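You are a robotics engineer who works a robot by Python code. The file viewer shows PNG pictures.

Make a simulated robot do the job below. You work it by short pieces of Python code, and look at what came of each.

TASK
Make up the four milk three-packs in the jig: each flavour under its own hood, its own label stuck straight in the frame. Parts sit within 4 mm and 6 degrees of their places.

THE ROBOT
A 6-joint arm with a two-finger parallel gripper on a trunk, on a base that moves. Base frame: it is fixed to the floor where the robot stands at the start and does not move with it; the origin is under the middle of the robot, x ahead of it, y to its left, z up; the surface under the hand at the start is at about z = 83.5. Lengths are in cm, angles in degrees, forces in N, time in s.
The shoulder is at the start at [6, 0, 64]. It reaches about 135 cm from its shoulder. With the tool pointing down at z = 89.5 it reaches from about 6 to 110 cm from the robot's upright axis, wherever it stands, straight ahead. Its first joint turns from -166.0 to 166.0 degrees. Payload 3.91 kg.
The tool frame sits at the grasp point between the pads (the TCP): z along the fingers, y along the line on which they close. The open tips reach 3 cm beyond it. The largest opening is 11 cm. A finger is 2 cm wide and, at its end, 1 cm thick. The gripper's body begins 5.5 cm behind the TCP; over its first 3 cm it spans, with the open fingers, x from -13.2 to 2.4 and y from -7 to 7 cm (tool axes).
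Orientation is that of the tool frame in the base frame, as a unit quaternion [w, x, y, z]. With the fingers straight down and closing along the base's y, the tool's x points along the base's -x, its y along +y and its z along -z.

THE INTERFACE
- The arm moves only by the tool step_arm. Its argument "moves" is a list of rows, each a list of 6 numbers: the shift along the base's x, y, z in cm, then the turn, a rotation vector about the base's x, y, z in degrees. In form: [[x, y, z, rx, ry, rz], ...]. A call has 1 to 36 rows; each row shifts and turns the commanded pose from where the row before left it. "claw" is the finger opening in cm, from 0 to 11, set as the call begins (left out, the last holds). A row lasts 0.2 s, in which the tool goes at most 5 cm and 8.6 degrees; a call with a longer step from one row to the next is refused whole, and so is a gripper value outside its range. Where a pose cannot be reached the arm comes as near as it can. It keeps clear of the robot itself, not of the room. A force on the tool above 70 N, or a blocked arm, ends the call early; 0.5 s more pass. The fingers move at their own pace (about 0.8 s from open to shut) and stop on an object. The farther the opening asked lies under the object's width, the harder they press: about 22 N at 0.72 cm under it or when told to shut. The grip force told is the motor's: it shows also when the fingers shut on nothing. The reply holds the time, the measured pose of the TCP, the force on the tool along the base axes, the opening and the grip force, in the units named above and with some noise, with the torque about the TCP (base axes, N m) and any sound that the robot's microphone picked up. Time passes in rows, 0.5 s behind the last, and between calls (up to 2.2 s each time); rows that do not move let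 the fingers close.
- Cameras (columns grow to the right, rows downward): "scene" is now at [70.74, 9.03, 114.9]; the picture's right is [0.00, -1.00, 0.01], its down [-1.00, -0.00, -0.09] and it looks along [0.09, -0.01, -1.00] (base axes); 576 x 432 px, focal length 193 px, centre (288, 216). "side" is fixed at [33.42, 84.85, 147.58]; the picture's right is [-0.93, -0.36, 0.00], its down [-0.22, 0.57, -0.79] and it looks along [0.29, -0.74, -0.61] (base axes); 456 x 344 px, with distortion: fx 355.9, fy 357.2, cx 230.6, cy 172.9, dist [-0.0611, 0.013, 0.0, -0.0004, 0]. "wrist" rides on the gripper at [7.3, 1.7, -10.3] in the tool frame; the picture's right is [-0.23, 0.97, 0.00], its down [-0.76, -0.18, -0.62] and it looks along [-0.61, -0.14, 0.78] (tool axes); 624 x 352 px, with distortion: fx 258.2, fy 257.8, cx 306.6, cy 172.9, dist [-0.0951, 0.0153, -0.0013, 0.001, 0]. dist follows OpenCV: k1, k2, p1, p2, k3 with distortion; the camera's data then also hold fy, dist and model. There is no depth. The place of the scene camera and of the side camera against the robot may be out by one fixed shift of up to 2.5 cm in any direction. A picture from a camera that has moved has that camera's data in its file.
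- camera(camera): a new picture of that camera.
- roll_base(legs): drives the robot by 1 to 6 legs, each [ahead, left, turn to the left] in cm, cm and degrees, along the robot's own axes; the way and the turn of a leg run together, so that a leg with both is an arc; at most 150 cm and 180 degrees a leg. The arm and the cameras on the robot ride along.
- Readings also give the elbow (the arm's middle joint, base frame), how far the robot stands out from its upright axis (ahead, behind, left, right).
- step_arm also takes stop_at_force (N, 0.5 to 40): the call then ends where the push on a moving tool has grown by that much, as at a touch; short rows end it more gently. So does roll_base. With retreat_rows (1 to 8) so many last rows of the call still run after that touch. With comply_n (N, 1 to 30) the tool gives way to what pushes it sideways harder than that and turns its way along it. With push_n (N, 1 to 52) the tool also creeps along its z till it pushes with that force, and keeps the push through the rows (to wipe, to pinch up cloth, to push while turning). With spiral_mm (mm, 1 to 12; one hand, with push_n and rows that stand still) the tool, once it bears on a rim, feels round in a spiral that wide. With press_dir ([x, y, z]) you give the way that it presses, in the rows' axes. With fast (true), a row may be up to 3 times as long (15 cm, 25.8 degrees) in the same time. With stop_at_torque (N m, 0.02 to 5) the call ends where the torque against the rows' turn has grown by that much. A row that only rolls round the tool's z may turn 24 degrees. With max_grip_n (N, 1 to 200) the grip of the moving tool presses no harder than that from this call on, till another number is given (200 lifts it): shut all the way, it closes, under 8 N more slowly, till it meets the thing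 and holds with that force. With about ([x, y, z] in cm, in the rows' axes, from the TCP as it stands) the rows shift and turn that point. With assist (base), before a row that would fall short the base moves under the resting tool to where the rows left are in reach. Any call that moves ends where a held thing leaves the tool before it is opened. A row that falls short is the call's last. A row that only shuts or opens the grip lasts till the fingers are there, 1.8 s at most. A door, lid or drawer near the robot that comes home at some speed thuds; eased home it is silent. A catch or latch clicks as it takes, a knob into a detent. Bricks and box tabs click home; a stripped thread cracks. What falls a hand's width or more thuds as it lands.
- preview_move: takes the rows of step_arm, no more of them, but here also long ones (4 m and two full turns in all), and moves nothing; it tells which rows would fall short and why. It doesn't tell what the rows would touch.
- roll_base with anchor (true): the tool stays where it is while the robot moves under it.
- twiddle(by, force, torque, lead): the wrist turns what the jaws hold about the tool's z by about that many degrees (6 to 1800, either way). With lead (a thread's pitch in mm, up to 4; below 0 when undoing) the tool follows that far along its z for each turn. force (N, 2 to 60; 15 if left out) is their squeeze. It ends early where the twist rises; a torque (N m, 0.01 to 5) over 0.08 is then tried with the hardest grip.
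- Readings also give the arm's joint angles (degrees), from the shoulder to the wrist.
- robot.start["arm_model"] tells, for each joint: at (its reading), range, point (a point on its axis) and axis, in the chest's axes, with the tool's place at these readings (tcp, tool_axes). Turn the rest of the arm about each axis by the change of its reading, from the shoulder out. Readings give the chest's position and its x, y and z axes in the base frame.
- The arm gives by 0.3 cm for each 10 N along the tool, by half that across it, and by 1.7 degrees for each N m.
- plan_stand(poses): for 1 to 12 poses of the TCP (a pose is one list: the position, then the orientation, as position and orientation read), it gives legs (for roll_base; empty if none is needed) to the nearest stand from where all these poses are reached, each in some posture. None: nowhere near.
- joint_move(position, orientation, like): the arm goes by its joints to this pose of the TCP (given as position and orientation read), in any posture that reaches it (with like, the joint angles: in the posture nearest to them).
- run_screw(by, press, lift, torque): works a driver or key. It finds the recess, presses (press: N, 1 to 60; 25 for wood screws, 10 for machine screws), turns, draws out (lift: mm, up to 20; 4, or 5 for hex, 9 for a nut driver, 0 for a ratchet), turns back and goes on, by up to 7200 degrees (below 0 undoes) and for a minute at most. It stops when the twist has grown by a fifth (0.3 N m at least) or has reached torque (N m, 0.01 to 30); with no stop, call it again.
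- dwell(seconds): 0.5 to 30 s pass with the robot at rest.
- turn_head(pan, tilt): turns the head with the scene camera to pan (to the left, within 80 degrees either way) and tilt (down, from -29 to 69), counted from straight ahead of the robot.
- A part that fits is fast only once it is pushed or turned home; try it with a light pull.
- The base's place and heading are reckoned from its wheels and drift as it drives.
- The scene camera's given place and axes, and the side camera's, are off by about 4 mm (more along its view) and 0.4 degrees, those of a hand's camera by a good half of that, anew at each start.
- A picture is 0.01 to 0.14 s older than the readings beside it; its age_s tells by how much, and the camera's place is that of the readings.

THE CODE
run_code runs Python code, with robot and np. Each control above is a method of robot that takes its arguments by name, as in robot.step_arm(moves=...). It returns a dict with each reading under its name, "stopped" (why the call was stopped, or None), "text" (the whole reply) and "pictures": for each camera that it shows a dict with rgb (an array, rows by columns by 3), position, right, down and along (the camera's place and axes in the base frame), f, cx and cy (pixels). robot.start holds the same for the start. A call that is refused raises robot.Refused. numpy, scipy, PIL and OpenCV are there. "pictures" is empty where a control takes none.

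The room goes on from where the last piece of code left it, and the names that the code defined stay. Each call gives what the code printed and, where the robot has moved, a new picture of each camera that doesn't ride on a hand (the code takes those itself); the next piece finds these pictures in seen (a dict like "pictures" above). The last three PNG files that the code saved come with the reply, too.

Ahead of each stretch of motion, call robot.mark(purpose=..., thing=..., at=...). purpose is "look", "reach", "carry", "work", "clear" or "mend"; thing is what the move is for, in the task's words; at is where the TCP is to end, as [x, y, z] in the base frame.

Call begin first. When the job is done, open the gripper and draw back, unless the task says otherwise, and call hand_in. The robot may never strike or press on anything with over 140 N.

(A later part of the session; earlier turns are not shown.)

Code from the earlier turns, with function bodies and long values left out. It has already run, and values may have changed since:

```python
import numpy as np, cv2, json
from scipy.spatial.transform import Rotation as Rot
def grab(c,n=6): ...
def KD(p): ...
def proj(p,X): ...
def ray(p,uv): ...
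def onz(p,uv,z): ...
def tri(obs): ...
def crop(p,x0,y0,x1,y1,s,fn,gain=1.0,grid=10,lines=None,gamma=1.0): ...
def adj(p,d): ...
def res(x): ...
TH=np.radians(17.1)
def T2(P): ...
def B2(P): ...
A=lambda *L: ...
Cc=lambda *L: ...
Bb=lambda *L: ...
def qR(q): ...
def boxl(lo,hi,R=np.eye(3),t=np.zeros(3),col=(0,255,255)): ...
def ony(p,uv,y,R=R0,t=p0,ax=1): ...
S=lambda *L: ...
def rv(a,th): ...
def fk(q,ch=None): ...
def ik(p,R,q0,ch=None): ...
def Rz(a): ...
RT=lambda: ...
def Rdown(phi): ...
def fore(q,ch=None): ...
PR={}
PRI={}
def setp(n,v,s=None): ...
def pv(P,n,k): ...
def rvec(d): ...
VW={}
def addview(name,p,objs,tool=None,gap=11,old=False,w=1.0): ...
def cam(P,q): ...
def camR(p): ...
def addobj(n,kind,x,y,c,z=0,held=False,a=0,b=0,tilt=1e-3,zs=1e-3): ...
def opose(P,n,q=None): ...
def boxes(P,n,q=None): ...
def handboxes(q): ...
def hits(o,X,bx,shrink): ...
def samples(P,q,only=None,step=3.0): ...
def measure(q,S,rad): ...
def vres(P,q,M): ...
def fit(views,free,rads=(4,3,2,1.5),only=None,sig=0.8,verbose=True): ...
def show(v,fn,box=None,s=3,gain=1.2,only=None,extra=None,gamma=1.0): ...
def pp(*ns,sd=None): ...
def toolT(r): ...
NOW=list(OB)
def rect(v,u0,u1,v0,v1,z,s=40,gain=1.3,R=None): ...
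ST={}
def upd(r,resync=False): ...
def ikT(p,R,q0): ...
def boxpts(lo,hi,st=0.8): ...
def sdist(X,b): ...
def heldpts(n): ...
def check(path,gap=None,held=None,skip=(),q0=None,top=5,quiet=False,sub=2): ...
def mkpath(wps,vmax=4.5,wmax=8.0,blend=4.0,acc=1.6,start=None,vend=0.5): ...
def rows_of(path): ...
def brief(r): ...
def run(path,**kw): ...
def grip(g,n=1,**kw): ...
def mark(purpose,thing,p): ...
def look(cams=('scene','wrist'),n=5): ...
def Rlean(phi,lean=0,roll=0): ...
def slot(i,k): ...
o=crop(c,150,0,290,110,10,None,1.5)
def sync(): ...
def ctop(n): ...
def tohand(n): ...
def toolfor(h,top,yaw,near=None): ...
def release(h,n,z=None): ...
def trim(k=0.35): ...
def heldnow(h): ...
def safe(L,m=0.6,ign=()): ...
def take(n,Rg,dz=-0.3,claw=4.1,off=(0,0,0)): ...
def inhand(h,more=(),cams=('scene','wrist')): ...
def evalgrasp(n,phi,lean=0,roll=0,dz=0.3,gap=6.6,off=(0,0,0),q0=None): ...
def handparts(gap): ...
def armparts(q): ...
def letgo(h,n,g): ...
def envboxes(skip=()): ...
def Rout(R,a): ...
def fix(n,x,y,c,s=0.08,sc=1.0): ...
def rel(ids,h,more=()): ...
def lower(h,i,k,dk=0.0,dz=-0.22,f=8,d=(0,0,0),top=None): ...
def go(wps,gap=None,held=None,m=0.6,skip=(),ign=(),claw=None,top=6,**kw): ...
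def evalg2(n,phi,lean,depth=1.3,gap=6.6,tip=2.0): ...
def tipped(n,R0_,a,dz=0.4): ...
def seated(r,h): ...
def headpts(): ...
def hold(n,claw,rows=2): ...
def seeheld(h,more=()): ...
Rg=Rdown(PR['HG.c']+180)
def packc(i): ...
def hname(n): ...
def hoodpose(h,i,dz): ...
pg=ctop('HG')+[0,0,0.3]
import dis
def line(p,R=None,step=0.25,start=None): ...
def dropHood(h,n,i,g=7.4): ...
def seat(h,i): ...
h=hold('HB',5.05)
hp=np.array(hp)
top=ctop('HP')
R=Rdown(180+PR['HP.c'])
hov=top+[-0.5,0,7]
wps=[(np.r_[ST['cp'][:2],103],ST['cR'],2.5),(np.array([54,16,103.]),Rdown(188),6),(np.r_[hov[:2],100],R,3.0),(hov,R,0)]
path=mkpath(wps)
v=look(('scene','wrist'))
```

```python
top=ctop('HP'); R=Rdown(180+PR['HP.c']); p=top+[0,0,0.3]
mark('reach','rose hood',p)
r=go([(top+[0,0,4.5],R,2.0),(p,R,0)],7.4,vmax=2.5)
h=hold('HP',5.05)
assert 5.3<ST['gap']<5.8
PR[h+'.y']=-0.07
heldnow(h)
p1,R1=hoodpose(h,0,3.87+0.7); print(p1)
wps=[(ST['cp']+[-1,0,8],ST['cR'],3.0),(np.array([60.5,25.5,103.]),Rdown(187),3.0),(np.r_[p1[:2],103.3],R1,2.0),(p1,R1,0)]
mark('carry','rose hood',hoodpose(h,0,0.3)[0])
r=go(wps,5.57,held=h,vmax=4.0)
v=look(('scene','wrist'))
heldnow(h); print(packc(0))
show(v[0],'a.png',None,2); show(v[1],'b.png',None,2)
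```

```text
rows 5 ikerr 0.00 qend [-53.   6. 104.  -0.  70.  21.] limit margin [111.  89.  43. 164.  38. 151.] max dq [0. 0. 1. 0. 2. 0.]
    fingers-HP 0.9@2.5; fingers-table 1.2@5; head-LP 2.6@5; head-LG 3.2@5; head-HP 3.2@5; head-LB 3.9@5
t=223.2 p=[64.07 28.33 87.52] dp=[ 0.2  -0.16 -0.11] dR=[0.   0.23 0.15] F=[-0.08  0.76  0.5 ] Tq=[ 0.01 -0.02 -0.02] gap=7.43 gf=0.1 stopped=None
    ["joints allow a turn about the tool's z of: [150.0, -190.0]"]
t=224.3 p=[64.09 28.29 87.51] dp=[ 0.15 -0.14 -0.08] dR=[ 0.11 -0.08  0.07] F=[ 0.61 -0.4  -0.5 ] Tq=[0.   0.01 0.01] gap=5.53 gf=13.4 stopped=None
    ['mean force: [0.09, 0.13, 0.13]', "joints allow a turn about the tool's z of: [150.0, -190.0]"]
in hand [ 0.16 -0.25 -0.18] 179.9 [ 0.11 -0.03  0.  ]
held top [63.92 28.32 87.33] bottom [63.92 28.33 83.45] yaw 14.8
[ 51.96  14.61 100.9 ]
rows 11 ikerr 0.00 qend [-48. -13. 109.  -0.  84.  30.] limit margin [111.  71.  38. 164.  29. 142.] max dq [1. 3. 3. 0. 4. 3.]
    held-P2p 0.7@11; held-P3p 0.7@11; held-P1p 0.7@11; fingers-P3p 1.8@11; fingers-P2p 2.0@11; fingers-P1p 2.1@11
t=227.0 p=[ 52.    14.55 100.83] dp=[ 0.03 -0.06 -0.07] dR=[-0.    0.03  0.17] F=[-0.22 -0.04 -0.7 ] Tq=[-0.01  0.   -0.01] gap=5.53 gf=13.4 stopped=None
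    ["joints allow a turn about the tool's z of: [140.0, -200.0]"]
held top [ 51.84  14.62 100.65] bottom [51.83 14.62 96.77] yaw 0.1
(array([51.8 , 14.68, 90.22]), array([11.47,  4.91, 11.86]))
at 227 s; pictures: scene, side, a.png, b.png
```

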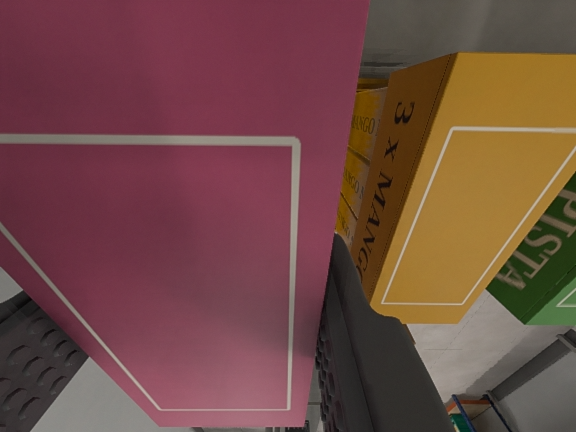

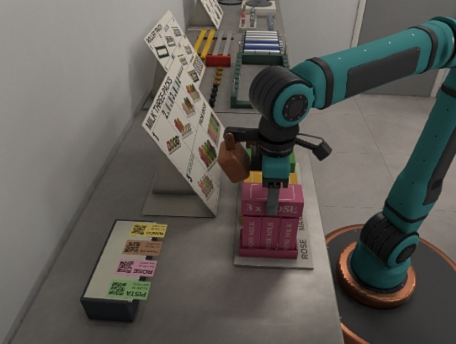

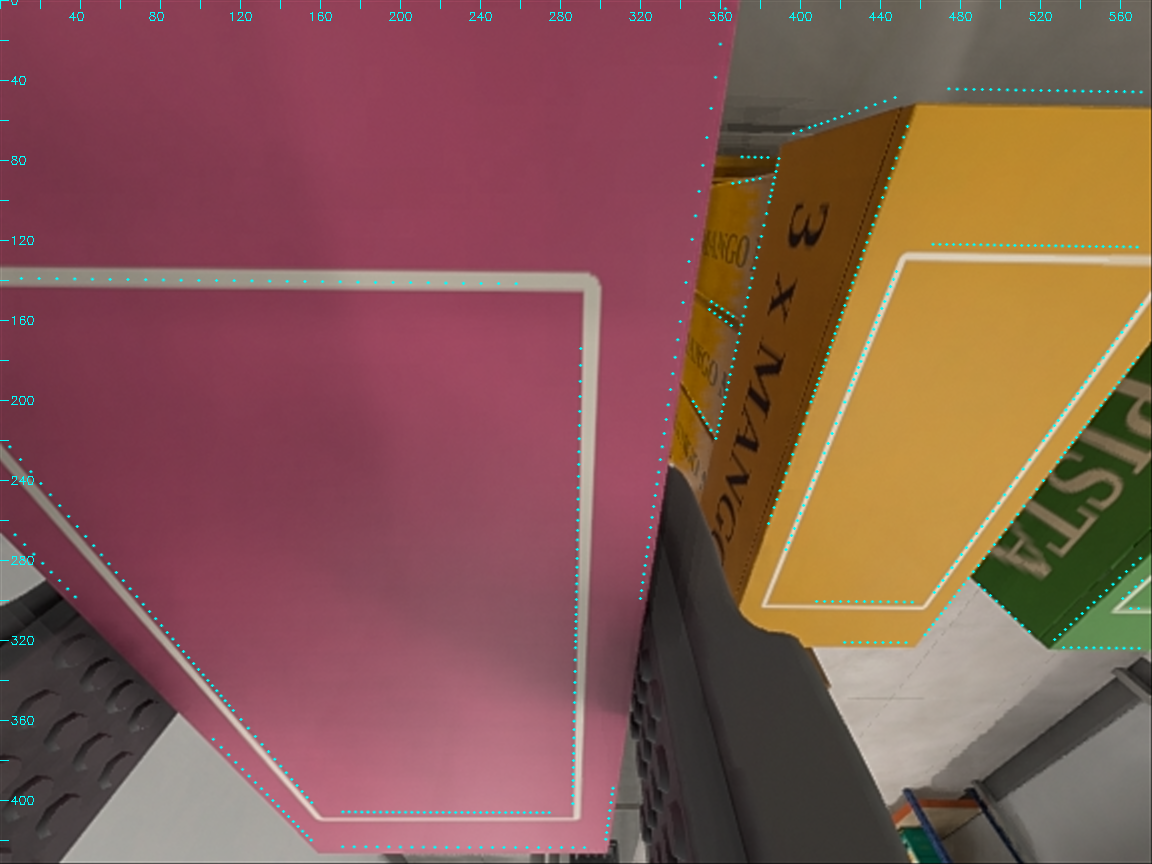

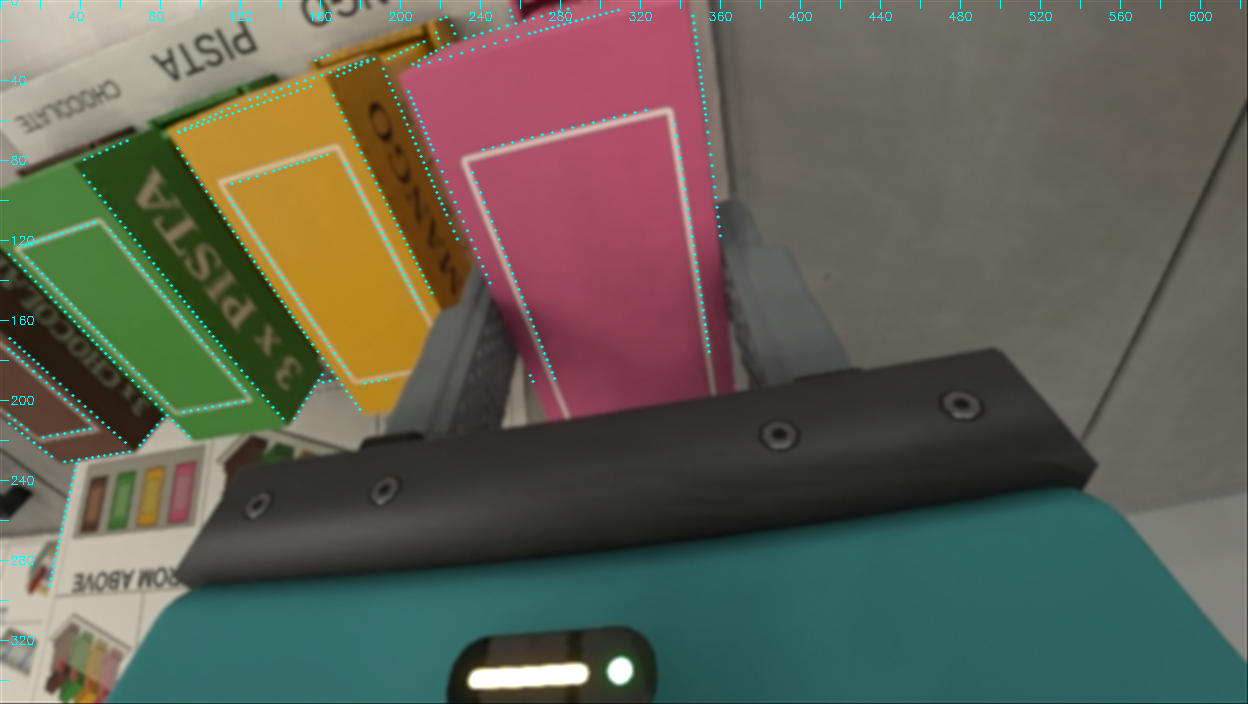

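```python
setp('HYp.x',51.65,0.2); PRI['HYp.y']=(PR['HYp.y'],0.2)
for n in ('HYp','HGp','HBp'):
    PRI[n+'.x']=(PR[n+'.x'],0.2); PRI[n+'.y']=(PR[n+'.y'],0.2); PRI[n+'.z']=(PR[n+'.z'],0.15); PRI[n+'.c']=(PR[n+'.c'],1.0)
fit(v+['sc41','wr41','wr43'],['HYp','HGp','HBp'],only=['HYp','HGp','HBp']); 
for n in ('HYp','HGp','HBp'): pp(n); print(ctop(n))
for k,val in dict(x=0.18,y=-0.07,z=-0.15,a=0,b=0,c=180).items(): PR[h+'.'+k]=val
r=seat(h,0)
```

```text
fit {'sc45': (337, 0.19), 'wr45': (453, 0.12), 'sc41': (304, 0.22), 'wr41': (185, 0.43), 'wr43': (321, 0.08)}
HYp x=51.68 y=5.23 c=-0.23 z=9.20
[51.68  5.23 96.52]
HGp x=51.63 y=-4.25 c=-0.09 z=9.19
[51.63 -4.25 96.52]
HBp x=51.73 y=-13.77 c=0.30 z=9.20
[ 51.73 -13.77  96.53]
t=230.5 p=[51.99 14.69 96.74] dp=[0.02 0.06 0.6 ] dR=[-0.   -0.    0.17] F=[-0.19  0.06  1.1 ] Tq=[-0.03 -0.02 -0.05] gap=5.53 gf=12.9 stopped=stopped in row 15: the force on the tool changed by as much as was asked; the commanded pose now lies on the row's line, as far along as the tool got
    ["joints allow a turn about the tool's z of: [140.0, -200.0]", "stopped in row 15: the force on the tool changed by as much as was asked; the commanded pose now lies on the row's line, as far along as the tool got"]
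held top [51.81 14.76 96.59] bottom [51.81 14.76 92.72] yaw 0.1
at 230 s; pictures: scene, side
```

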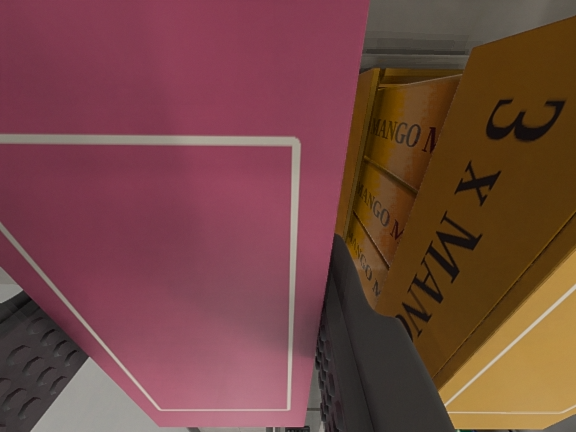

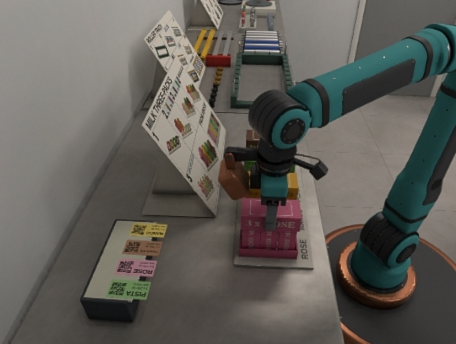

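```python
print({k:round(float(PR[k]),2) for k in PR if k.startswith(('scene','wrist','L','block'))})
print(envboxes()['block'])
def Rpin(psi,th,opt=1):
    # fingers along +u, yawed to come from the left by psi, pitched down by th; opt=1: tool y up
    z=np.array([1.,0,0]); y=np.array([0,0,1.])*opt; x=np.cross(y,z)
    return Rot.from_euler('z',-psi,degrees=True).as_matrix()@Rot.from_euler('y',th,degrees=True).as_matrix()@np.c_[x,y,z]
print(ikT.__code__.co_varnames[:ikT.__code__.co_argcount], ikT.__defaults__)
print(robot.start['arm_model'])
c=armparts.__code__; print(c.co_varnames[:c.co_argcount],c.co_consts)
import io,contextlib
def q_(f,*a,**k):
    s=io.StringIO()
    with contextlib.redirect_stdout(s): r=f(*a,**k)
    return r,s.getvalue()
(L,Q,e),s=q_(check,line(ST['cp']+[0,0,1],step=1),5.5); print(type(L),L[:3],Q[-1],e)
```

```text
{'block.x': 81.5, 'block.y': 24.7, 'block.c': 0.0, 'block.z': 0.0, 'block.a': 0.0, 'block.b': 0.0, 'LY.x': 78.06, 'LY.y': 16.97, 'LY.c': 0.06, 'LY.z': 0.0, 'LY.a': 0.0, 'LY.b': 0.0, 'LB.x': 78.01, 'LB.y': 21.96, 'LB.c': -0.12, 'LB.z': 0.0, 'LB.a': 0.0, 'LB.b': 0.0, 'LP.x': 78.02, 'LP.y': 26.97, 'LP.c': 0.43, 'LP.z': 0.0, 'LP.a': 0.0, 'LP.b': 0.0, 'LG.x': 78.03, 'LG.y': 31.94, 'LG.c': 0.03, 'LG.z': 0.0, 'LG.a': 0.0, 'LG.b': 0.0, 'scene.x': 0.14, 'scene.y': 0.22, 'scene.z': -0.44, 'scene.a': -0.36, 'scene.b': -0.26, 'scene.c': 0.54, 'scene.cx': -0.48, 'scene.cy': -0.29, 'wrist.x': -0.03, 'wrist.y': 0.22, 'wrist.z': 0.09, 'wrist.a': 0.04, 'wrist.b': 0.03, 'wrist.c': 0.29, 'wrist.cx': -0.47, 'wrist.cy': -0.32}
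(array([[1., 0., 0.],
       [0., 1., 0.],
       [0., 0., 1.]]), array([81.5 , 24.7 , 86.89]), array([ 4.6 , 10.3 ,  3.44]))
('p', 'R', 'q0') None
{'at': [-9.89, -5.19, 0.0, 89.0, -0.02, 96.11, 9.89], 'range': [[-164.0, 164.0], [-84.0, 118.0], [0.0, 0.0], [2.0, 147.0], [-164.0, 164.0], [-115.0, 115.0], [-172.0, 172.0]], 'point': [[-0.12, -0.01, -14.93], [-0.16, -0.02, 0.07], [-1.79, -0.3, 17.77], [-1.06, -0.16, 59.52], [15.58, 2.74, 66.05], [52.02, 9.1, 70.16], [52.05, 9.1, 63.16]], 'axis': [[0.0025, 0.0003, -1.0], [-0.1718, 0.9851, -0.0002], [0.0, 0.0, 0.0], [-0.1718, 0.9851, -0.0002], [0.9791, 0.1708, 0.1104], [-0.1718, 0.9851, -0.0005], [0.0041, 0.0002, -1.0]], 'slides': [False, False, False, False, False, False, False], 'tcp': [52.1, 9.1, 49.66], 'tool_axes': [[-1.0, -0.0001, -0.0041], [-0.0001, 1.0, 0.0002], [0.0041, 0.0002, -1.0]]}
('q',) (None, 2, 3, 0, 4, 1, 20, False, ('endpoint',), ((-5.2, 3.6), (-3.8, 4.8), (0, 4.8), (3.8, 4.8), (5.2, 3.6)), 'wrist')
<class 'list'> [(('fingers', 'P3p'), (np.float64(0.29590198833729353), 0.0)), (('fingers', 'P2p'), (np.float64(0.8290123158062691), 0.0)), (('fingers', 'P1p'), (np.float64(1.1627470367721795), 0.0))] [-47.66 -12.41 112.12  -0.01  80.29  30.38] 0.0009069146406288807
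at 230 s; pictures: none, as the robot has not moved
```

```python
ZL=PR['label.z']; LL=PR['label.l']
def pinchpose(n,psi,th,opt=1,d=1.4,dv=0):
    R=Rpin(psi,th,opt); tip=np.array([PR[n+'.x']-LL/2+d,PR[n+'.y']+dv,ZL]); return tip-3*R[:,2],R
# temporary model of rose hood as placed
addobj('HPp','hood',51.81,14.74,0.0,z=96.52-PR['tab.z']-PR['hood.h'])
print(NOW)
def iks(p,R):
    out=[]
    for q0 in ([-50,10,110,0,20,90],[-50,10,110,0,20,-90],[-50,10,110,90,30,0],[-50,10,110,-90,30,0],[-50,10,110,0,-30,90],[-50,10,110,0,-30,-90],[-50,10,110,90,-30,0],[-50,10,110,-90,-30,0]):
        r=ikT(p,R,np.array(q0,float)); q=r[0]; 
        if r[1]<0.05:
            q=(q+180)%360-180
            if not any(np.abs(q-o).max()<2 for o in out): out.append(q)
    return out
print(ikT(*pinchpose('LG',0,5),np.array([-50,10,110,0,20,90.])))
for n in ('LG','LY'):
  for psi,th in ((0,0),(0,10),(0,35),(40,0),(40,10)):
    for opt in (1,-1):
        print(n,psi,th,opt,[np.round(q).astype(int).tolist() for q in iks(*pinchpose(n,psi,th,opt))])
```

```text
['jig', 'sign', 'block', 'LY', 'LB', 'LP', 'LG', 'Y2p', 'Y3p', 'Y1p', 'P2p', 'P3p', 'P1p', 'G1p', 'G3p', 'G2p', 'B2p', 'B3p', 'B1p', 'HGp', 'HYp', 'HBp', 'HPh']
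(array([ -62.59,    6.47,  121.35, -116.83,   52.73,  172.  ]), np.float64(27.726351485006465))
LG 0 0 1 [[-63, 8, 123, -122, 58, -130], [-63, 8, 123, 58, -58, 50]]
LG 0 0 -1 [[-63, 8, 122, -122, 58, 50], [-63, 8, 122, 58, -58, -130]]
LG 0 10 1 [[-62, 6, 120, -111, 48, -141], [-62, 6, 120, 69, -48, 39]]
LG 0 10 -1 [[-62, 6, 120, -111, 48, 39], [-62, 6, 120, 69, -48, -141]]
LG 0 35 1 [[-60, 4, 111, 116, -38, -3]]
LG 0 35 -1 [[-60, 4, 111, -64, 38, -3]]
LG 40 0 1 [[-68, 20, 105, -90, 91, -145], [-68, 20, 105, 90, -91, 35]]
LG 40 0 -1 [[-68, 20, 105, -90, 91, 35], [-68, 20, 105, 90, -91, -145]]
LG 40 10 1 [[-68, 18, 103, -81, 85, -149], [-68, 18, 103, 99, -85, 31]]
LG 40 10 -1 [[-68, 18, 103, -81, 85, 31], [-68, 18, 103, 99, -85, -149]]
LY 0 0 1 [[-50, -1, 132, -136, 51, -121], [-50, -1, 132, 44, -51, 59]]
LY 0 0 -1 [[-50, -1, 132, -136, 51, 59], [-50, -1, 132, 44, -51, -121]]
LY 0 10 1 [[-50, -3, 130, -124, 40, -133], [-50, -3, 130, 56, -40, 47]]
LY 0 10 -1 [[-50, -3, 130, -124, 40, 47], [-50, -3, 130, 56, -40, -133]]
LY 0 35 1 [[-47, -4, 120, -63, 28, 169], [-47, -4, 120, 117, -28, -11]]
LY 0 35 -1 [[-47, -4, 120, -63, 28, -11]]
LY 40 0 1 [[-59, 11, 118, -95, 84, -141], [-59, 11, 118, 85, -84, 39]]
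LY 40 0 -1 [[-59, 11, 118, -95, 84, 39], [-59, 11, 118, 85, -84, -141]]
LY 40 10 1 [[-59, 9, 116, -86, 77, -146], [-59, 9, 116, 94, -77, 34]]
LY 40 10 -1 [[-59, 9, 116, -86, 77, 34], [-59, 9, 116, 94, -77, -146]]
at 230 s; pictures: none, as the robot has not moved
```

```python
ZH=96.52
def Ry_(a): return Rot.from_euler('y',a,degrees=True).as_matrix()
def Rz_(a): return Rot.from_euler('z',a,degrees=True).as_matrix()
HOOD={'LG':'HGp','LY':'HYp','LP':'HPp','LB':'HBp'}
def laypose(n,psi,th,tp,opt=1,d=1.4):
    p,R=pinchpose(n,psi,th,opt,d); far=np.array([PR[n+'.x']+LL/2,PR[n+'.y'],ZL]); hd=HOOD[n]
    far2=np.array([PR[hd+'.x']+LL/2,PR[hd+'.y'],ZH+0.05])
    return far2+Ry_(tp)@(p-far),Ry_(tp)@R
NOW0=list(NOW); NOW.remove('HPh'); NOW.append('HPp')
def clr(p,R,q,gap,skip=()):
    (L,Q,e),s=q_(check,[(p,R),(p+[0,0,0.01],R)],gap,q0=q,skip=skip)
    return ' '.join('%s-%s %.1f'%(a,b,c[0]) for (a,b),c in L[:4] if c[0]<3)
for n in ('LG','LP','LB','LY'):
  for psi,th,tp in ((0,0,15),(0,15,15),(0,30,0),(40,0,15),(40,0,30)):
    for opt in (1,-1):
        p,R=laypose(n,psi,th,tp,opt); S=iks(p,R)
        print(n,psi,th,tp,opt,[np.round(q).astype(int).tolist() for q in S], clr(p,R,S[0],0.1) if S else '')
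```

```text
LG 0 0 15 1 [[-35, -46, 145, -70, 18, 164], [-35, -46, 145, 110, -18, -16]] fingers-HGp 0.7 fingers-G2p 1.0 fingers-G3p 1.3
LG 0 0 15 -1 [[-35, -46, 145, -70, 18, -16]] fingers-HGp 0.7 fingers-G2p 1.0 fingers-G3p 1.3 head-HYp 3.0
LG 0 15 15 1 [[-32, -43, 138, -28, 29, 123], [-32, -43, 138, 152, -29, -57]] fingers-HGp 0.8 fingers-G2p 1.2 fingers-G3p 1.5
LG 0 15 15 -1 [[-32, -43, 138, -29, 29, -57]] fingers-HGp 0.8 fingers-G2p 1.2 fingers-G3p 1.5
LG 0 30 0 1 [[-33, -43, 140, -30, 27, 125], [-33, -43, 140, 150, -27, -55]] fingers-HGp -0.9 fingers-G2p -0.5 fingers-G3p 0.8
LG 0 30 0 -1 [[-33, -43, 140, -30, 27, -55]] fingers-HGp -0.9 fingers-G2p -0.5 fingers-G3p 0.8
LG 40 0 15 1 [[-62, -29, 140, -81, 82, -170], [-62, -29, 140, 99, -82, 10]] fingers-HGp 0.5 fingers-G2p 0.9 fingers-G3p 0.9 body-HYp 1.7
LG 40 0 15 -1 [[-62, -29, 140, -81, 82, 10], [-62, -29, 140, 99, -82, -170]] head-HYp -1.7 head-Y2p -1.3 fingers-HGp 0.5 fingers-G2p 0.9
LG 40 0 30 1 [[-58, -28, 133, -69, 80, 172], [-58, -28, 133, 111, -80, -8]] fingers-HGp 2.0 fingers-G3p 2.4 fingers-G2p 2.4 body-HYp 2.7
LG 40 0 30 -1 [[-58, -28, 133, -69, 80, -8], [-58, -28, 133, 111, -80, 172]] head-HYp 0.3 head-Y2p 0.7 head-HPp 1.4 fingers-HGp 2.0
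LP 0 0 15 1 [[-75, -30, 139, -85, 55, -167], [-75, -30, 139, 95, -55, 13]] fingers-HPp 0.7 fingers-P1p 1.0 fingers-P3p 1.2 head-HYp 2.8
LP 0 0 15 -1 [[-75, -30, 139, -85, 55, 13], [-75, -30, 139, 95, -55, -167]] fingers-HPp 0.7 fingers-P1p 1.0 fingers-P3p 1.2
LP 0 15 15 1 [[-71, -29, 133, 118, -52, -6]] fingers-HPp 0.8 fingers-P1p 1.2 fingers-P3p 1.5
LP 0 15 15 -1 [[-71, -29, 133, -62, 52, -6]] fingers-HPp 0.8 fingers-P1p 1.2 fingers-P3p 1.5
LP 0 30 0 1 [[-71, -29, 134, 117, -52, -4]] fingers-HPp -0.9 fingers-P1p -0.5 fingers-P3p 0.7
LP 0 30 0 -1 [[-71, -29, 134, -63, 52, -4]] fingers-HPp -0.9 fingers-P1p -0.5 fingers-P3p 0.7
LP 40 0 15 1 [[-80, -12, 128, -74, 97, -161], [-80, -12, 128, 106, -97, 19]] fingers-HPp 0.5 fingers-P1p 0.9 fingers-P3p 0.9
LP 40 0 15 -1 [[-80, -12, 128, -74, 97, 19], [-80, -12, 128, 106, -97, -161]] fingers-HPp 0.5 fingers-P1p 0.9 fingers-P3p 0.9
LP 40 0 30 1 [[-77, -12, 122, 116, -94, 3]] fingers-HPp 2.0 fingers-P3p 2.4 fingers-P1p 2.4
LP 40 0 30 -1 [[-77, -12, 122, -64, 94, 3]] fingers-HPp 2.0 fingers-P3p 2.4 fingers-P1p 2.4
LB 0 0 15 1 [[1, -46, 145, 71, 18, 15], [1, -46, 145, -109, -18, -165]] fingers-HBp 0.7 fingers-B1p 1.0 fingers-B3p 1.2
LB 0 0 15 -1 [[1, -46, 145, 71, 18, -165], [1, -46, 145, -109, -18, 15]] fingers-HBp 0.7 fingers-B1p 1.0 fingers-B3p 1.2 head-HGp 2.9
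LB 0 15 15 1 [[-1, -43, 138, 29, 29, 56], [-1, -43, 138, -151, -29, -124]] fingers-HBp 0.8 fingers-B1p 1.2 fingers-B3p 1.5
LB 0 15 15 -1 [[-1, -43, 138, 29, 29, -124], [-1, -43, 138, -151, -29, 56]] fingers-HBp 0.8 fingers-B1p 1.2 fingers-B3p 1.5
LB 0 30 0 1 [[-1, -43, 140, 31, 27, 54], [-1, -43, 140, -149, -27, -126]] fingers-HBp -0.9 fingers-B1p -0.5 fingers-B3p 0.7
LB 0 30 0 -1 [[-1, -43, 140, 31, 27, -126], [-1, -43, 140, -149, -27, 54]] fingers-HBp -0.9 fingers-B1p -0.5 fingers-B3p 0.7
LB 40 0 15 1 [[-44, -36, 143, 95, -66, 4]] fingers-HBp 0.5 fingers-B1p 0.9 fingers-B3p 0.9 body-HGp 1.6
LB 40 0 15 -1 [[-44, -36, 143, -85, 66, 4]] head-HGp -1.7 head-G2p -1.3 fingers-HBp 0.5 fingers-B1p 0.9
LB 40 0 30 1 [[-42, -34, 136, -70, 66, 163], [-42, -34, 136, 110, -66, -17]] fingers-HBp 2.0 fingers-B3p 2.4 fingers-B1p 2.4 body-HGp 2.6
LB 40 0 30 -1 [[-42, -34, 136, -70, 66, -17], [-42, -34, 136, 110, -66, 163]] head-HGp 0.3 head-G2p 0.7 head-HYp 1.5 fingers-HBp 2.0
LY 0 0 15 1 [[-61, -39, 143, 97, -42, 4]] fingers-HYp 0.7 fingers-Y2p 1.0 fingers-Y3p 1.2 head-HGp 2.9
LY 0 0 15 -1 [[-61, -39, 143, -83, 42, 4]] fingers-HYp 0.7 fingers-Y2p 1.0 fingers-Y3p 1.2
LY 0 15 15 1 [[-57, -38, 136, -55, 43, 158], [-57, -38, 136, 125, -43, -22]] fingers-HYp 0.8 fingers-Y2p 1.2 fingers-Y3p 1.4
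LY 0 15 15 -1 [[-57, -38, 136, -55, 43, -22]] fingers-HYp 0.8 fingers-Y2p 1.2 fingers-Y3p 1.4
LY 0 30 0 1 [[-57, -38, 138, -56, 42, 161], [-57, -38, 138, 124, -42, -19]] fingers-HYp -0.9 fingers-Y2p -0.5 fingers-Y3p 0.7
LY 0 30 0 -1 [[-57, -38, 138, -56, 42, -19]] fingers-HYp -0.9 fingers-Y2p -0.5 fingers-Y3p 0.7
LY 40 0 15 1 [[-73, -20, 135, -77, 91, -165], [-73, -20, 135, 103, -91, 15]] fingers-HYp 0.5 fingers-Y2p 0.9 fingers-Y3p 0.9 body-HPp 1.8
LY 40 0 15 -1 [[-73, -20, 135, -77, 91, 15], [-73, -20, 135, 103, -91, -165]] head-HPp -1.7 head-P1p -1.3 fingers-HYp 0.5 fingers-Y2p 0.9
LY 40 0 30 1 [[-70, -21, 129, 113, -89, -1]] fingers-HYp 2.0 fingers-Y3p 2.4 fingers-Y2p 2.4 body-HPp 2.8
LY 40 0 30 -1 [[-70, -21, 129, -67, 89, -1]] head-HPp 0.3 head-P1p 0.7 fingers-HYp 2.0 head-P3p 2.2
at 230 s; pictures: none, as the robot has not moved
```

```python
A=[];b=[]
for k,w in VW.items():
    if k.startswith('sc') and int(''.join(ch for ch in k if ch.isdigit()) or 0)>=8 and 'tool' in w:
        c=cam(PR,w); p,R=w['tool']
        pos=c['pos'] if isinstance(c,dict) and 'pos' in c else None
        if pos is None: print(type(c), c.keys() if isinstance(c,dict) else c); break
        A.append(np.c_[R,np.eye(3)]); b.append(pos-p)
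if A:
    A_=np.vstack(A); b_=np.concatenate(b); x,res,rk,sv=np.linalg.lstsq(A_,b_,rcond=None); print(x,sv,np.abs(A_@x-b_).max())
w=VW['sc0'] if 'sc0' in VW else None
print(list(VW.keys()))
```

```text
<class 'dict'> dict_keys(['f', 'cx', 'cy', 'rgb', 'position', 'right', 'down', 'along', 'R'])
['sc0', 'sc1', 'wr0', 'sc2', 'wr2', 'si2', 'sc11', 'wr11', 'si11', 'sc12', 'wr12', 'si12', 'sc13', 'wr13', 'sc14', 'wr14', 'sc15', 'wr15', 'si15', 'sc16', 'wr16', 'si16', 'sc17', 'wr17', 'sc18', 'wr18', 'sc19', 'wr19', 'sc20', 'wr20', 'sc21', 'wr21', 'sc22', 'wr22', 'sc23', 'wr23', 'sc24', 'wr24', 'sc25', 'wr25', 'sc26', 'wr26', 'sc27', 'wr27', 'si27', 'sc28', 'wr28', 'si28', 'sc29', 'wr29', 'si29', 'sc30', 'wr30', 'sc31', 'wr31', 'sc32', 'wr32', 'sc33', 'wr33', 'sc34', 'wr34', 'sc35', 'wr35', 'sc36', 'wr36', 'si36', 'sc37', 'wr37', 'si37', 'sc38', 'wr38', 'si38', 'sc39', 'wr39', 'si39', 'sc40', 'wr40', 'sc41', 'wr41', 'sc42', 'wr42', 'sc43', 'wr43', 'sc44', 'wr44', 'sc45', 'wr45']
at 230 s; pictures: none, as the robot has not moved
```

```python
A=[];b=[];A0=[];b0=[]
for k,w in VW.items():
    if k.startswith('sc'):
        c=cam(PR,w); p,R=w['tool']
        A.append(np.c_[R,np.eye(3)]); b.append(np.array(c['position'])-p); b0.append(w['pos0']-p)
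        if k in('sc0','sc1','sc2','sc17','sc20','sc31','sc33','sc45'): print(k,np.round(R[:,2],2),np.round(R[:,0],2),np.round(R.T@(np.array(c['position'])-p),2),np.round(R.T@(w['pos0']-p),2), np.round(R.T@np.array(c['along']),2))
A_=np.vstack(A[2:]); 
for bb in (b,b0):
    b_=np.concatenate(bb[2:]); x,res,rk,sv=np.linalg.lstsq(A_,b_,rcond=None); print(np.round(x,2),np.round(sv,2),np.abs(A_@x-b_).max())
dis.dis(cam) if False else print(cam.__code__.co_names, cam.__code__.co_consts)
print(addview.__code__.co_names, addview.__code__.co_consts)
```

```text
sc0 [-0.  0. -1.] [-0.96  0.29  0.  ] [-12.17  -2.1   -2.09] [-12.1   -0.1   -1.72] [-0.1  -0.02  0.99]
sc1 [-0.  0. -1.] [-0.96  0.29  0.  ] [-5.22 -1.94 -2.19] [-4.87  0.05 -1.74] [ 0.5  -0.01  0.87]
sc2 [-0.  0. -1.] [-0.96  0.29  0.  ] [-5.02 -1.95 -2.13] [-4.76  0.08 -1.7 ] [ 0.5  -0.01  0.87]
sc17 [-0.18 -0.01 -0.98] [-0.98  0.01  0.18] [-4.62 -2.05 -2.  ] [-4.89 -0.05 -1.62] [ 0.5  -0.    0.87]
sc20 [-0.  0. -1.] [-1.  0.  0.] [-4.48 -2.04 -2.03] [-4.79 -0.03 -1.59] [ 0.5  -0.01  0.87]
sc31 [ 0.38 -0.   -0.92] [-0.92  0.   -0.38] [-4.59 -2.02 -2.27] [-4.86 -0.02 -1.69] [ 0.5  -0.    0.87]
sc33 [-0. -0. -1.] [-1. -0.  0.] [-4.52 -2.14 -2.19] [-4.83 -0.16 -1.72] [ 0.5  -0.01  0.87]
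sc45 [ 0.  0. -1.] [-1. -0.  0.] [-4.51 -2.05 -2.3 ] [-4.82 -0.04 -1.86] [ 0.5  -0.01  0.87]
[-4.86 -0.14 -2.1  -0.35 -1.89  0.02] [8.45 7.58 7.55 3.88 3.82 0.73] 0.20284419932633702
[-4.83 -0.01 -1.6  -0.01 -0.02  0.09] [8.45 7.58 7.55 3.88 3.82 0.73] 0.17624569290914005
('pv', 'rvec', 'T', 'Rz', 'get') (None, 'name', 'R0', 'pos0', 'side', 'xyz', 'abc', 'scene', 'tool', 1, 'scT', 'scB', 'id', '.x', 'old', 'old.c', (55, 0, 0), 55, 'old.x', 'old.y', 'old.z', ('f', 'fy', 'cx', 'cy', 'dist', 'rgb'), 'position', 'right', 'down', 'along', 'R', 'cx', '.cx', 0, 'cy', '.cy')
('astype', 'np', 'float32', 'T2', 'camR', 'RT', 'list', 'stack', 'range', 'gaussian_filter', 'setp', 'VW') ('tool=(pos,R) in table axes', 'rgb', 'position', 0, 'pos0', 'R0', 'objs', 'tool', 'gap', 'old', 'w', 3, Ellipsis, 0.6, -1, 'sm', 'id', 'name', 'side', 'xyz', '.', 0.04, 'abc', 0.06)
at 230 s; pictures: none, as the robot has not moved
```

```python
def minclr(p,R,gap,skip=(),q0=None):
    S=iks(p,R)
    if not S: return -9,'noik'
    (L,Q,e),s=q_(check,[(p,R),(p+[0,0,0.01],R)],gap,q0=S[0],skip=skip)
    L=[l for l in L if not(l[0][0]=='fingers' and l[0][1]=='block')]
    return L[0][1][0],'%s-%s'%L[0][0]
for n,skip in (('LG',('LG',)),('LP',('LG','LP')),('LB',('LG','LP','LB')),('LY',('LG','LP','LB','LY'))):
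  for opt in (1,-1):
    print(n,opt)
    for th in ((5,) if n in('LG','LP') else (0,10,20,30,38)):
        print('  th',th,' | '.join('%d: %.1f %s'%((psi,)+minclr(*pinchpose(n,psi,th,opt,1.3),2.5,skip)) for psi in ((0,) if n in('LG','LP') else (-10,0,10,20,30,42,55))))
```

```text
LG 1
  th 5 0: 2.3 body-table
LG -1
  th 5 0: 2.3 body-table
LP 1
  th 5 0: -0.5 forearm-HPp
LP -1
  th 5 0: -0.5 forearm-HPp
LB 1
  th 0 -10: -7.0 forearm-HPp | 0: -4.9 forearm-HPp | 10: -2.1 forearm-HPp | 20: 0.7 forearm-HPp | 30: 0.7 wrist-table | 42: 0.7 wrist-table | 55: 0.7 wrist-table
  th 10 -10: -3.6 forearm-HPp | 0: -3.0 forearm-HPp | 10: -0.6 head-HPp | 20: 0.6 head-HPp | 30: 2.4 fingers-LY | 42: 2.5 fingers-LY | 55: 2.6 fingers-LY
  th 20 -10: -2.4 flange-HPp | 0: -1.0 wrist-HPp | 10: -0.5 head-HPp | 20: 0.4 head-HPp | 30: 2.3 fingers-LY | 42: 2.3 fingers-LY | 55: 2.4 fingers-LY
  th 30 -10: -0.4 wrist-HPp | 0: 1.0 wrist-HPp | 10: 1.2 head-HPp | 20: 0.7 head-HPp | 30: 2.2 fingers-LY | 42: 2.2 fingers-LY | 55: 2.2 fingers-LY
  th 38 -10: 1.8 fingers-LY | 0: 2.1 fingers-LY | 10: 2.2 fingers-LY | 20: 2.1 fingers-LY | 30: 2.1 fingers-LY | 42: 2.0 fingers-LY | 55: 2.1 fingers-LY
LB -1
  th 0 -10: -7.0 forearm-HPp | 0: -4.9 forearm-HPp | 10: -2.1 forearm-HPp | 20: 0.3 cam-jig00 | 30: 0.7 wrist-table | 42: 0.7 wrist-table | 55: -0.5 head-block
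  th 10 -10: -3.6 forearm-HPp | 0: -3.0 forearm-HPp | 10: -0.2 forearm-HPp | 20: 0.5 cam-HPp | 30: 2.4 fingers-LY | 42: 1.7 head-block | 55: -0.4 head-block
  th 20 -10: -2.4 flange-HPp | 0: -1.0 wrist-HPp | 10: 0.3 cam-HPp | 20: 0.0 cam-HPp | 30: 2.3 cam-HPp | 42: 1.9 head-block | 55: -0.2 head-block
  th 30 -10: -0.4 wrist-HPp | 0: 1.0 wrist-HPp | 10: 1.0 cam-HPp | 20: 0.5 cam-HPp | 30: 2.2 fingers-LY | 42: 2.2 head-block | 55: 0.1 head-block
  th 38 -10: 1.8 fingers-LY | 0: 2.1 fingers-LY | 10: 2.0 cam-HPp | 20: 1.3 cam-HPp | 30: 2.1 fingers-LY | 42: 2.0 fingers-LY | 55: 1.1 head-block
LY 1
  th 0 -10: -4.9 flange-P2p | 0: -7.0 forearm-HPp | 10: -5.3 forearm-HPp | 20: -2.7 forearm-HPp | 30: -0.5 head-P2p | 42: 0.7 wrist-table | 55: 0.7 wrist-table
  th 10 -10: -5.1 flange-HPp | 0: -4.4 flange-HPp | 10: -3.5 forearm-HPp | 20: -1.2 head-HPp | 30: -1.1 head-HPp | 42: 2.2 head-P2p | 55: 2.9 cam-block
  th 20 -10: -3.0 flange-HPp | 0: -3.1 flange-HPp | 10: -1.6 wrist-HPp | 20: -1.1 head-HPp | 30: -1.0 head-HPp | 42: 2.2 head-HPp | 55: 3.7 head-HPp
  th 30 -10: -0.6 wrist-HPp | 0: -0.6 wrist-HPp | 10: 0.3 wrist-HPp | 20: 0.7 head-HPp | 30: 0.6 head-HPp | 42: 2.0 head-HPp | 55: 3.7 head-HPp
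  th 38 -10: 1.9 head-sign | 0: 2.1 wrist-HPp | 10: 2.6 flange-HPp | 20: 2.7 head-HPp | 30: 2.7 head-HPp | 42: 2.3 head-HPp | 55: 3.7 head-HPp
LY -1
  th 0 -10: -4.9 flange-P2p | 0: -7.0 forearm-HPp | 10: -5.3 forearm-HPp | 20: -2.7 forearm-HPp | 30: -0.5 cam-P2p | 42: 0.7 wrist-table | 55: -0.6 head-block
  th 10 -10: -5.1 flange-HPp | 0: -4.4 flange-HPp | 10: -3.5 forearm-HPp | 20: -0.9 forearm-HPp | 30: -0.6 cam-P2p | 42: 1.4 cam-HPp | 55: -0.4 head-block
  th 20 -10: -3.0 flange-HPp | 0: -3.1 flange-HPp | 10: -1.6 wrist-HPp | 20: -0.4 cam-HPp | 30: -0.7 cam-HPp | 42: 1.0 cam-HPp | 55: -0.2 head-block
  th 30 -10: -0.6 wrist-HPp | 0: -0.6 wrist-HPp | 10: 0.3 wrist-HPp | 20: 0.3 cam-HPp | 30: -0.1 cam-HPp | 42: 0.9 cam-HPp | 55: 0.1 head-block
  th 38 -10: 2.3 wrist-HPp | 0: 2.1 wrist-HPp | 10: 2.2 cam-HPp | 20: 1.3 cam-HPp | 30: 0.9 cam-HPp | 42: 1.3 cam-HPp | 55: 1.1 head-block
at 230 s; pictures: none, as the robot has not moved
```

```python
import types
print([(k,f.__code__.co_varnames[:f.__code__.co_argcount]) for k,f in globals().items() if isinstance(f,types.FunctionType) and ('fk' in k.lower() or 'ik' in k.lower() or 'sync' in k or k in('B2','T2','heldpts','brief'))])
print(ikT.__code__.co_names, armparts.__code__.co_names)
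def Rpin(psi,th,opt=1):
    z=np.array([1.,0,0]); y=np.array([0,0,1.])*opt; x=np.cross(y,z)
    return Ry_(th)@Rz_(-psi)@np.c_[x,y,z]
for n,skip,ps in (('LG',('LG',),(0,15,25)),('LP',('LG','LP'),(15,20,25,30)),('LB',('LG','LP','LB'),(25,30,35,45)),('LY',('LG','LP','LB','LY'),(42,46,50,55))):
    for th in (4,8):
        print(n,'th',th,' | '.join('%d: %.1f %s'%((psi,)+minclr(*pinchpose(n,psi,th,1,1.3),2.5,skip)) for psi in ps))
for n,psi in (('LG',15),('LG',25),('LP',25),('LB',35),('LY',48)):
    for tp in (12,20,30):
        p,R=laypose(n,psi,4,tp,1,1.3); S=[q for q in iks(p,R) if q[4]<0]
        print(n,psi,tp,[np.round(q).astype(int).tolist() for q in S], clr(p,R,S[0],0.1) if S else '')
```

```text
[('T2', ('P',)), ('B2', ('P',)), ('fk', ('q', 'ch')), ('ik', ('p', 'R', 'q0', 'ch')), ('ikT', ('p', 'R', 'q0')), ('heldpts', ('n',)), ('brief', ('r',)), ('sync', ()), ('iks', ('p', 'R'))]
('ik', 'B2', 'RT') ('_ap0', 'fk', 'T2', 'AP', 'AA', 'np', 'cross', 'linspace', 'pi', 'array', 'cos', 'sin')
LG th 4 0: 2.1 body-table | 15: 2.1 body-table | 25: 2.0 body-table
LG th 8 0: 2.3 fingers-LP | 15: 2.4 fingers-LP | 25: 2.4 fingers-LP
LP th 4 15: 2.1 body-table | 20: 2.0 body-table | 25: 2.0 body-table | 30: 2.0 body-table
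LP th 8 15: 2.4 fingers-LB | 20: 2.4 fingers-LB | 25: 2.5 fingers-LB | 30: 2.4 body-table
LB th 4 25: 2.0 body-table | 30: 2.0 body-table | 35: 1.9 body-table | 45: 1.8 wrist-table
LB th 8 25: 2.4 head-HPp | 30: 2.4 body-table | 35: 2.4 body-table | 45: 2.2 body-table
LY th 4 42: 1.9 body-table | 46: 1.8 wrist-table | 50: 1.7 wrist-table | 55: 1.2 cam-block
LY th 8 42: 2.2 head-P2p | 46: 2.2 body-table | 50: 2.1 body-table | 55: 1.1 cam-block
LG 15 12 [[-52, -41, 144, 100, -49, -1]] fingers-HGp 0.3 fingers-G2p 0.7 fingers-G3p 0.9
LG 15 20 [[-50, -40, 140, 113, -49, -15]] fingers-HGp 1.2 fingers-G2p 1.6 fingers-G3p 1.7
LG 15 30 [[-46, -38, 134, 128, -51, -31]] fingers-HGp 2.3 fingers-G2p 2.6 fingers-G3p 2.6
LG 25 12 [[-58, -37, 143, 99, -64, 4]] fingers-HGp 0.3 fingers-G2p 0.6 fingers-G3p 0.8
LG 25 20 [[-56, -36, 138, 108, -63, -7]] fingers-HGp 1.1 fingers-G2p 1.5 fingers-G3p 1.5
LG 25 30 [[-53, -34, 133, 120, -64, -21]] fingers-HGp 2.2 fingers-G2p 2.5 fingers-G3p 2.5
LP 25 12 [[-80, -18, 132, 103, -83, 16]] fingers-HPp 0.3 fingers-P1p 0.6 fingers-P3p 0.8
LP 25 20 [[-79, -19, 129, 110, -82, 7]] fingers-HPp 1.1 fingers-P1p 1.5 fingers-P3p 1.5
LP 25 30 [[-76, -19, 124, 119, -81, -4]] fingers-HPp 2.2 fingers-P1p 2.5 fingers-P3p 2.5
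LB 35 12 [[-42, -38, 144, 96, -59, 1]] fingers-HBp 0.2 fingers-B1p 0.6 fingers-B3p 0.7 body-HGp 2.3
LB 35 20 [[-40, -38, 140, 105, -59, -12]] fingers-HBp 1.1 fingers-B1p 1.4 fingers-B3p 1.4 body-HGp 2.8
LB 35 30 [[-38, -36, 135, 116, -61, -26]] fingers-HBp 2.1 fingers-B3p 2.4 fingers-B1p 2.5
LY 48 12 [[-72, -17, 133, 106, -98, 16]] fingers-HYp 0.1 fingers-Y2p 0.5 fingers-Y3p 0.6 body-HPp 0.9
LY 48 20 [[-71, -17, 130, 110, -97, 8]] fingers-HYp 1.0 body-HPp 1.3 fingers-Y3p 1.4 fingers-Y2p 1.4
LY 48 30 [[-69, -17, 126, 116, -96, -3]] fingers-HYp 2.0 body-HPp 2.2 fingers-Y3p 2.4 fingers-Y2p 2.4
at 230 s; pictures: none, as the robot has not moved
```

```python
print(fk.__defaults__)
o=fk(ST['q']); print(type(o),[np.shape(x) for x in o]); print(T2(o[0]),ST['p'])
pg,Rg=pinchpose('LG',20,6,1,1.3); print(pg)
Rh=Rpin(20,18); ph=pg-10*Rg[:,2]+[0,0,6]; print(ph)
qh=[q for q in iks(ph,Rh) if q[4]<0][0]; print(qh)
pu=np.r_[ST['p'][:2],103.5]; qu=ikT(pu,ST['R'],ST['q'])[0]; print(qu)
print(RT)
for t in np.linspace(0,1,11):
    q=qu+(qh-qu)*t; o=fk(q); p=T2(o[0]); R=RT@o[1]
    if t==0: print(np.round(R-ST['R'],2))
    (L,Q,e),s=q_(check,[(p,R),(p+[0,0,0.01],R)],7.4,q0=q)
    print(round(t,1),np.round(p,1),np.round(R[:,2],2),' '.join('%s-%s %.1f'%(a,b,c[0]) for (a,b),c in L[:3]))
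```

```text
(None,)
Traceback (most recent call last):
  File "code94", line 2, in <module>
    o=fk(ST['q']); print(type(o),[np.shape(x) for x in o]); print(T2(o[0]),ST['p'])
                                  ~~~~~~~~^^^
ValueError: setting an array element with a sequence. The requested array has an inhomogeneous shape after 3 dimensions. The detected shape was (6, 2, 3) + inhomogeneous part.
at 230 s; pictures: none, as the robot has not moved
```

```python
o=fk(ST['q']); print(len(o)); print(T2(o[0]),ST['p'])
pg,Rg=pinchpose('LG',20,6,1,1.3); print(pg)
Rh=Rpin(20,18); ph=pg-10*Rg[:,2]+[0,0,6]; print(ph)
qh=[q for q in iks(ph,Rh) if q[4]<0][0]; print(qh)
pu=np.r_[ST['p'][:2],103.5]; qu=ikT(pu,ST['R'],ST['q'])[0]; print(qu)
print(RT)
for t in np.linspace(0,1,11):
    q=qu+(qh-qu)*t; o=fk(q); p=T2(o[0]); R=RT@o[1]
    if t==0: print(np.round(R-ST['R'],2),np.round(RT.T@o[1]-ST['R'],2))
    (L,Q,e),s=q_(check,[(p,R),(p+[0,0,0.01],R)],7.4,q0=q)
    print(round(t,1),np.round(p,1),np.round(R[:,2],2),' '.join('%s-%s %.1f'%(a,b,c[0]) for (a,b),c in L[:3]))
```

```text
3
[[51.83 14.51 96.96]] [51.99 14.69 96.74]
[72.66 32.97 90.73]
[63.32 36.39 97.71]
[-74.85   5.55 109.44 101.07 -72.95  15.29]
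[-47.66 -12.59 106.26  -0.01  86.33  30.38]
<function <lambda> at 0x7fdbdc78efc0>
Traceback (most recent call last):
  File "code95", line 8, in <module>
    q=qu+(qh-qu)*t; o=fk(q); p=T2(o[0]); R=RT@o[1]
                                           ~~^~~~~
ValueError: matmul: Input operand 0 does not have enough dimensions (has 0, gufunc core with signature (n?,k),(k,m?)->(n?,m?) requires 1)
at 230 s; pictures: none, as the robot has not moved
```

```python
THd=17.1
print(TH, np.round(Rz_(-THd)@o[1]-ST['R'],3), B2(np.array([1.,0,0])))
THd=np.degrees(np.arctan2(*np.ravel(B2(np.array([1.,0,0])))[[1,0]])); print(THd)
def fkT(q):
    o=fk(q); return np.ravel(T2(o[0])),Rz_(-THd)@o[1]
def jcheck(qa,qb,gap,n=10):
  for t in np.linspace(0,1,n+1):
    q=qa+(qb-qa)*t; p,R=fkT(q)
    (L,Q,e),s=q_(check,[(p,R),(p+[0,0,0.01],R)],gap,q0=q)
    print(round(t,1),np.round(p,1),np.round(R[:,2],2),' '.join('%s-%s %.1f'%(a,b,c[0]) for (a,b),c in L[:3]))
jcheck(qu,qh,7.4)
```

```text
0.2984513020910304 [[-0. -0. -0.]
 [ 0.  0. -0.]
 [-0.  0. -0.]] [[0.96 0.29 0.  ]]
17.1
0.0 [ 52.   14.7 103.5] [-0. -0. -1.] fingers-HPp 4.1 fingers-HYp 4.4 fingers-P3p 4.5
0.1 [ 54.6  23.1 102.6] [ 0.11  0.27 -0.96] fingers-HPp 2.6 fingers-P2p 3.2 fingers-P3p 3.3
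0.2 [ 57.   30.9 103.2] [ 0.22  0.5  -0.84] upper-table 18.9 forearm-HYp 20.9 upper-jig4 24.2
0.3 [ 59.2  37.2 104.7] [ 0.33  0.67 -0.67] forearm-HPp 17.9 forearm-P1p 18.3 upper-table 18.9
0.4 [ 61.7  41.7 106.6] [ 0.47  0.74 -0.48] forearm-HPp 16.6 forearm-P1p 17.1 upper-table 18.9
0.5 [ 64.1  44.3 107.9] [ 0.62  0.72 -0.32] forearm-HPp 15.7 forearm-P1p 16.2 forearm-P3p 16.4
0.6 [ 66.4  44.9 108.2] [ 0.76  0.61 -0.2 ] forearm-HPp 15.1 forearm-P1p 15.6 forearm-P3p 16.2
0.7 [ 67.9  44.  107. ] [ 0.89  0.43 -0.16] forearm-HPp 14.8 forearm-P1p 15.4 forearm-P3p 16.3
0.8 [ 68.1  42.  104.6] [ 0.97  0.19 -0.17] forearm-HPp 14.9 forearm-P1p 15.5 forearm-P3p 16.7
0.9 [ 66.7  39.3 101.3] [ 0.97 -0.07 -0.22] forearm-HPp 15.3 forearm-P1p 16.0 upper-table 17.2
1.0 [63.3 36.4 97.7] [ 0.89 -0.34 -0.29] forearm-HPp 16.0 forearm-P1p 16.7 upper-table 16.9
at 230 s; pictures: none, as the robot has not moved
```

```python
c=cam(PR,VW['wr44']); print('rack corner',onz(c,(600,133),83.45) if True else '')
NOW[:]=NOW0
dropHood(h,'HPp',0)
setp('HPp.z',96.52-PR['tab.z']-PR['hood.h'],0.15)
print(NOW)
mark('clear','rose hood',np.r_[ST['cp'][:2],106])
go([(np.r_[ST['cp'][:2]+[0,1.0],106]*[1,1,1]-[0,1.0,4.5],ST['cR'],2.0),(np.r_[ST['cp'][:2]+[0,0.5],106],ST['cR'],0)],7.4,ign=('fingers-HPp',))
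v=look(('scene','wrist','side'))
HH=['HPp','HYp','HGp','HBp']
PRI['HPp.x']=(PR['HPp.x'],0.2); PRI['HPp.y']=(PR['HPp.y'],0.2); PRI['HPp.c']=(0,1.0)
fit(v[:2]+['sc45','wr45','sc41','wr41','wr43'],HH,only=HH)
for n in HH: pp(n); print(ctop(n))
show(v[0],'a.png',None,2); show(v[1],'b.png',None,2); show(v[2],'c.png',(60,110,340,330),4)
```

```text
rack corner [[66.69 59.13 83.45]]
held top [51.81 14.76 96.59] bottom [51.81 14.76 92.72] yaw 0.1
set at [51.81 14.76 96.59] 0.1
t=231.0 p=[52.01 14.65 96.72] dp=[ 0.02 -0.05 -0.02] dR=[-0.11  0.02  0.  ] F=[-0.73  0.01  0.5 ] Tq=[0.02 0.02 0.01] gap=7.44 gf=0.1 stopped=None
    ['mean force: [-0.01, -0.15, 0.33]', "joints allow a turn about the tool's z of: [140.0, -200.0]"]
['jig', 'sign', 'block', 'LY', 'LB', 'LP', 'LG', 'Y2p', 'Y3p', 'Y1p', 'P2p', 'P3p', 'P1p', 'G1p', 'G3p', 'G2p', 'B2p', 'B3p', 'B1p', 'HGp', 'HYp', 'HBp', 'HPp']
rows 5 ikerr 0.00 qend [-48. -12. 103.  -0.  89.  31.] limit margin [116.  71.  34. 164.  26. 141.] max dq [0. 0. 3. 0. 3. 0.]
    fingers-HPp 0.8@0; fingers-P3p 1.2@0; fingers-HYp 1.5@0; fingers-P2p 1.5@0; fingers-P1p 1.7@0; fingers-Y3p 1.8@0
t=232.8 p=[ 52.11  15.09 106.15] dp=[ 0.12 -0.1   0.15] dR=[-0.11  0.02  0.  ] F=[-0.1   0.03  0.6 ] Tq=[ 0.02 -0.02  0.  ] gap=7.44 gf=0.0 stopped=None
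    ["joints allow a turn about the tool's z of: [140.0, -200.0]"]
fit {'sc46': (640, 0.18), 'wr46': (561, 0.68), 'sc45': (337, 0.22), 'wr45': (456, 0.13), 'sc41': (304, 0.22), 'wr41': (185, 0.41), 'wr43': (322, 0.08)}
HPp x=51.86 y=14.73 c=-0.47 z=9.16
[51.86 14.73 96.49]
HYp x=51.68 y=5.24 c=-0.26 z=9.20
[51.68  5.24 96.52]
HGp x=51.63 y=-4.25 c=-0.09 z=9.19
[51.63 -4.25 96.52]
HBp x=51.78 y=-13.79 c=-0.00 z=9.18
[ 51.78 -13.79  96.51]
at 233 s; pictures: scene, side, a.png, b.png, c.png
```

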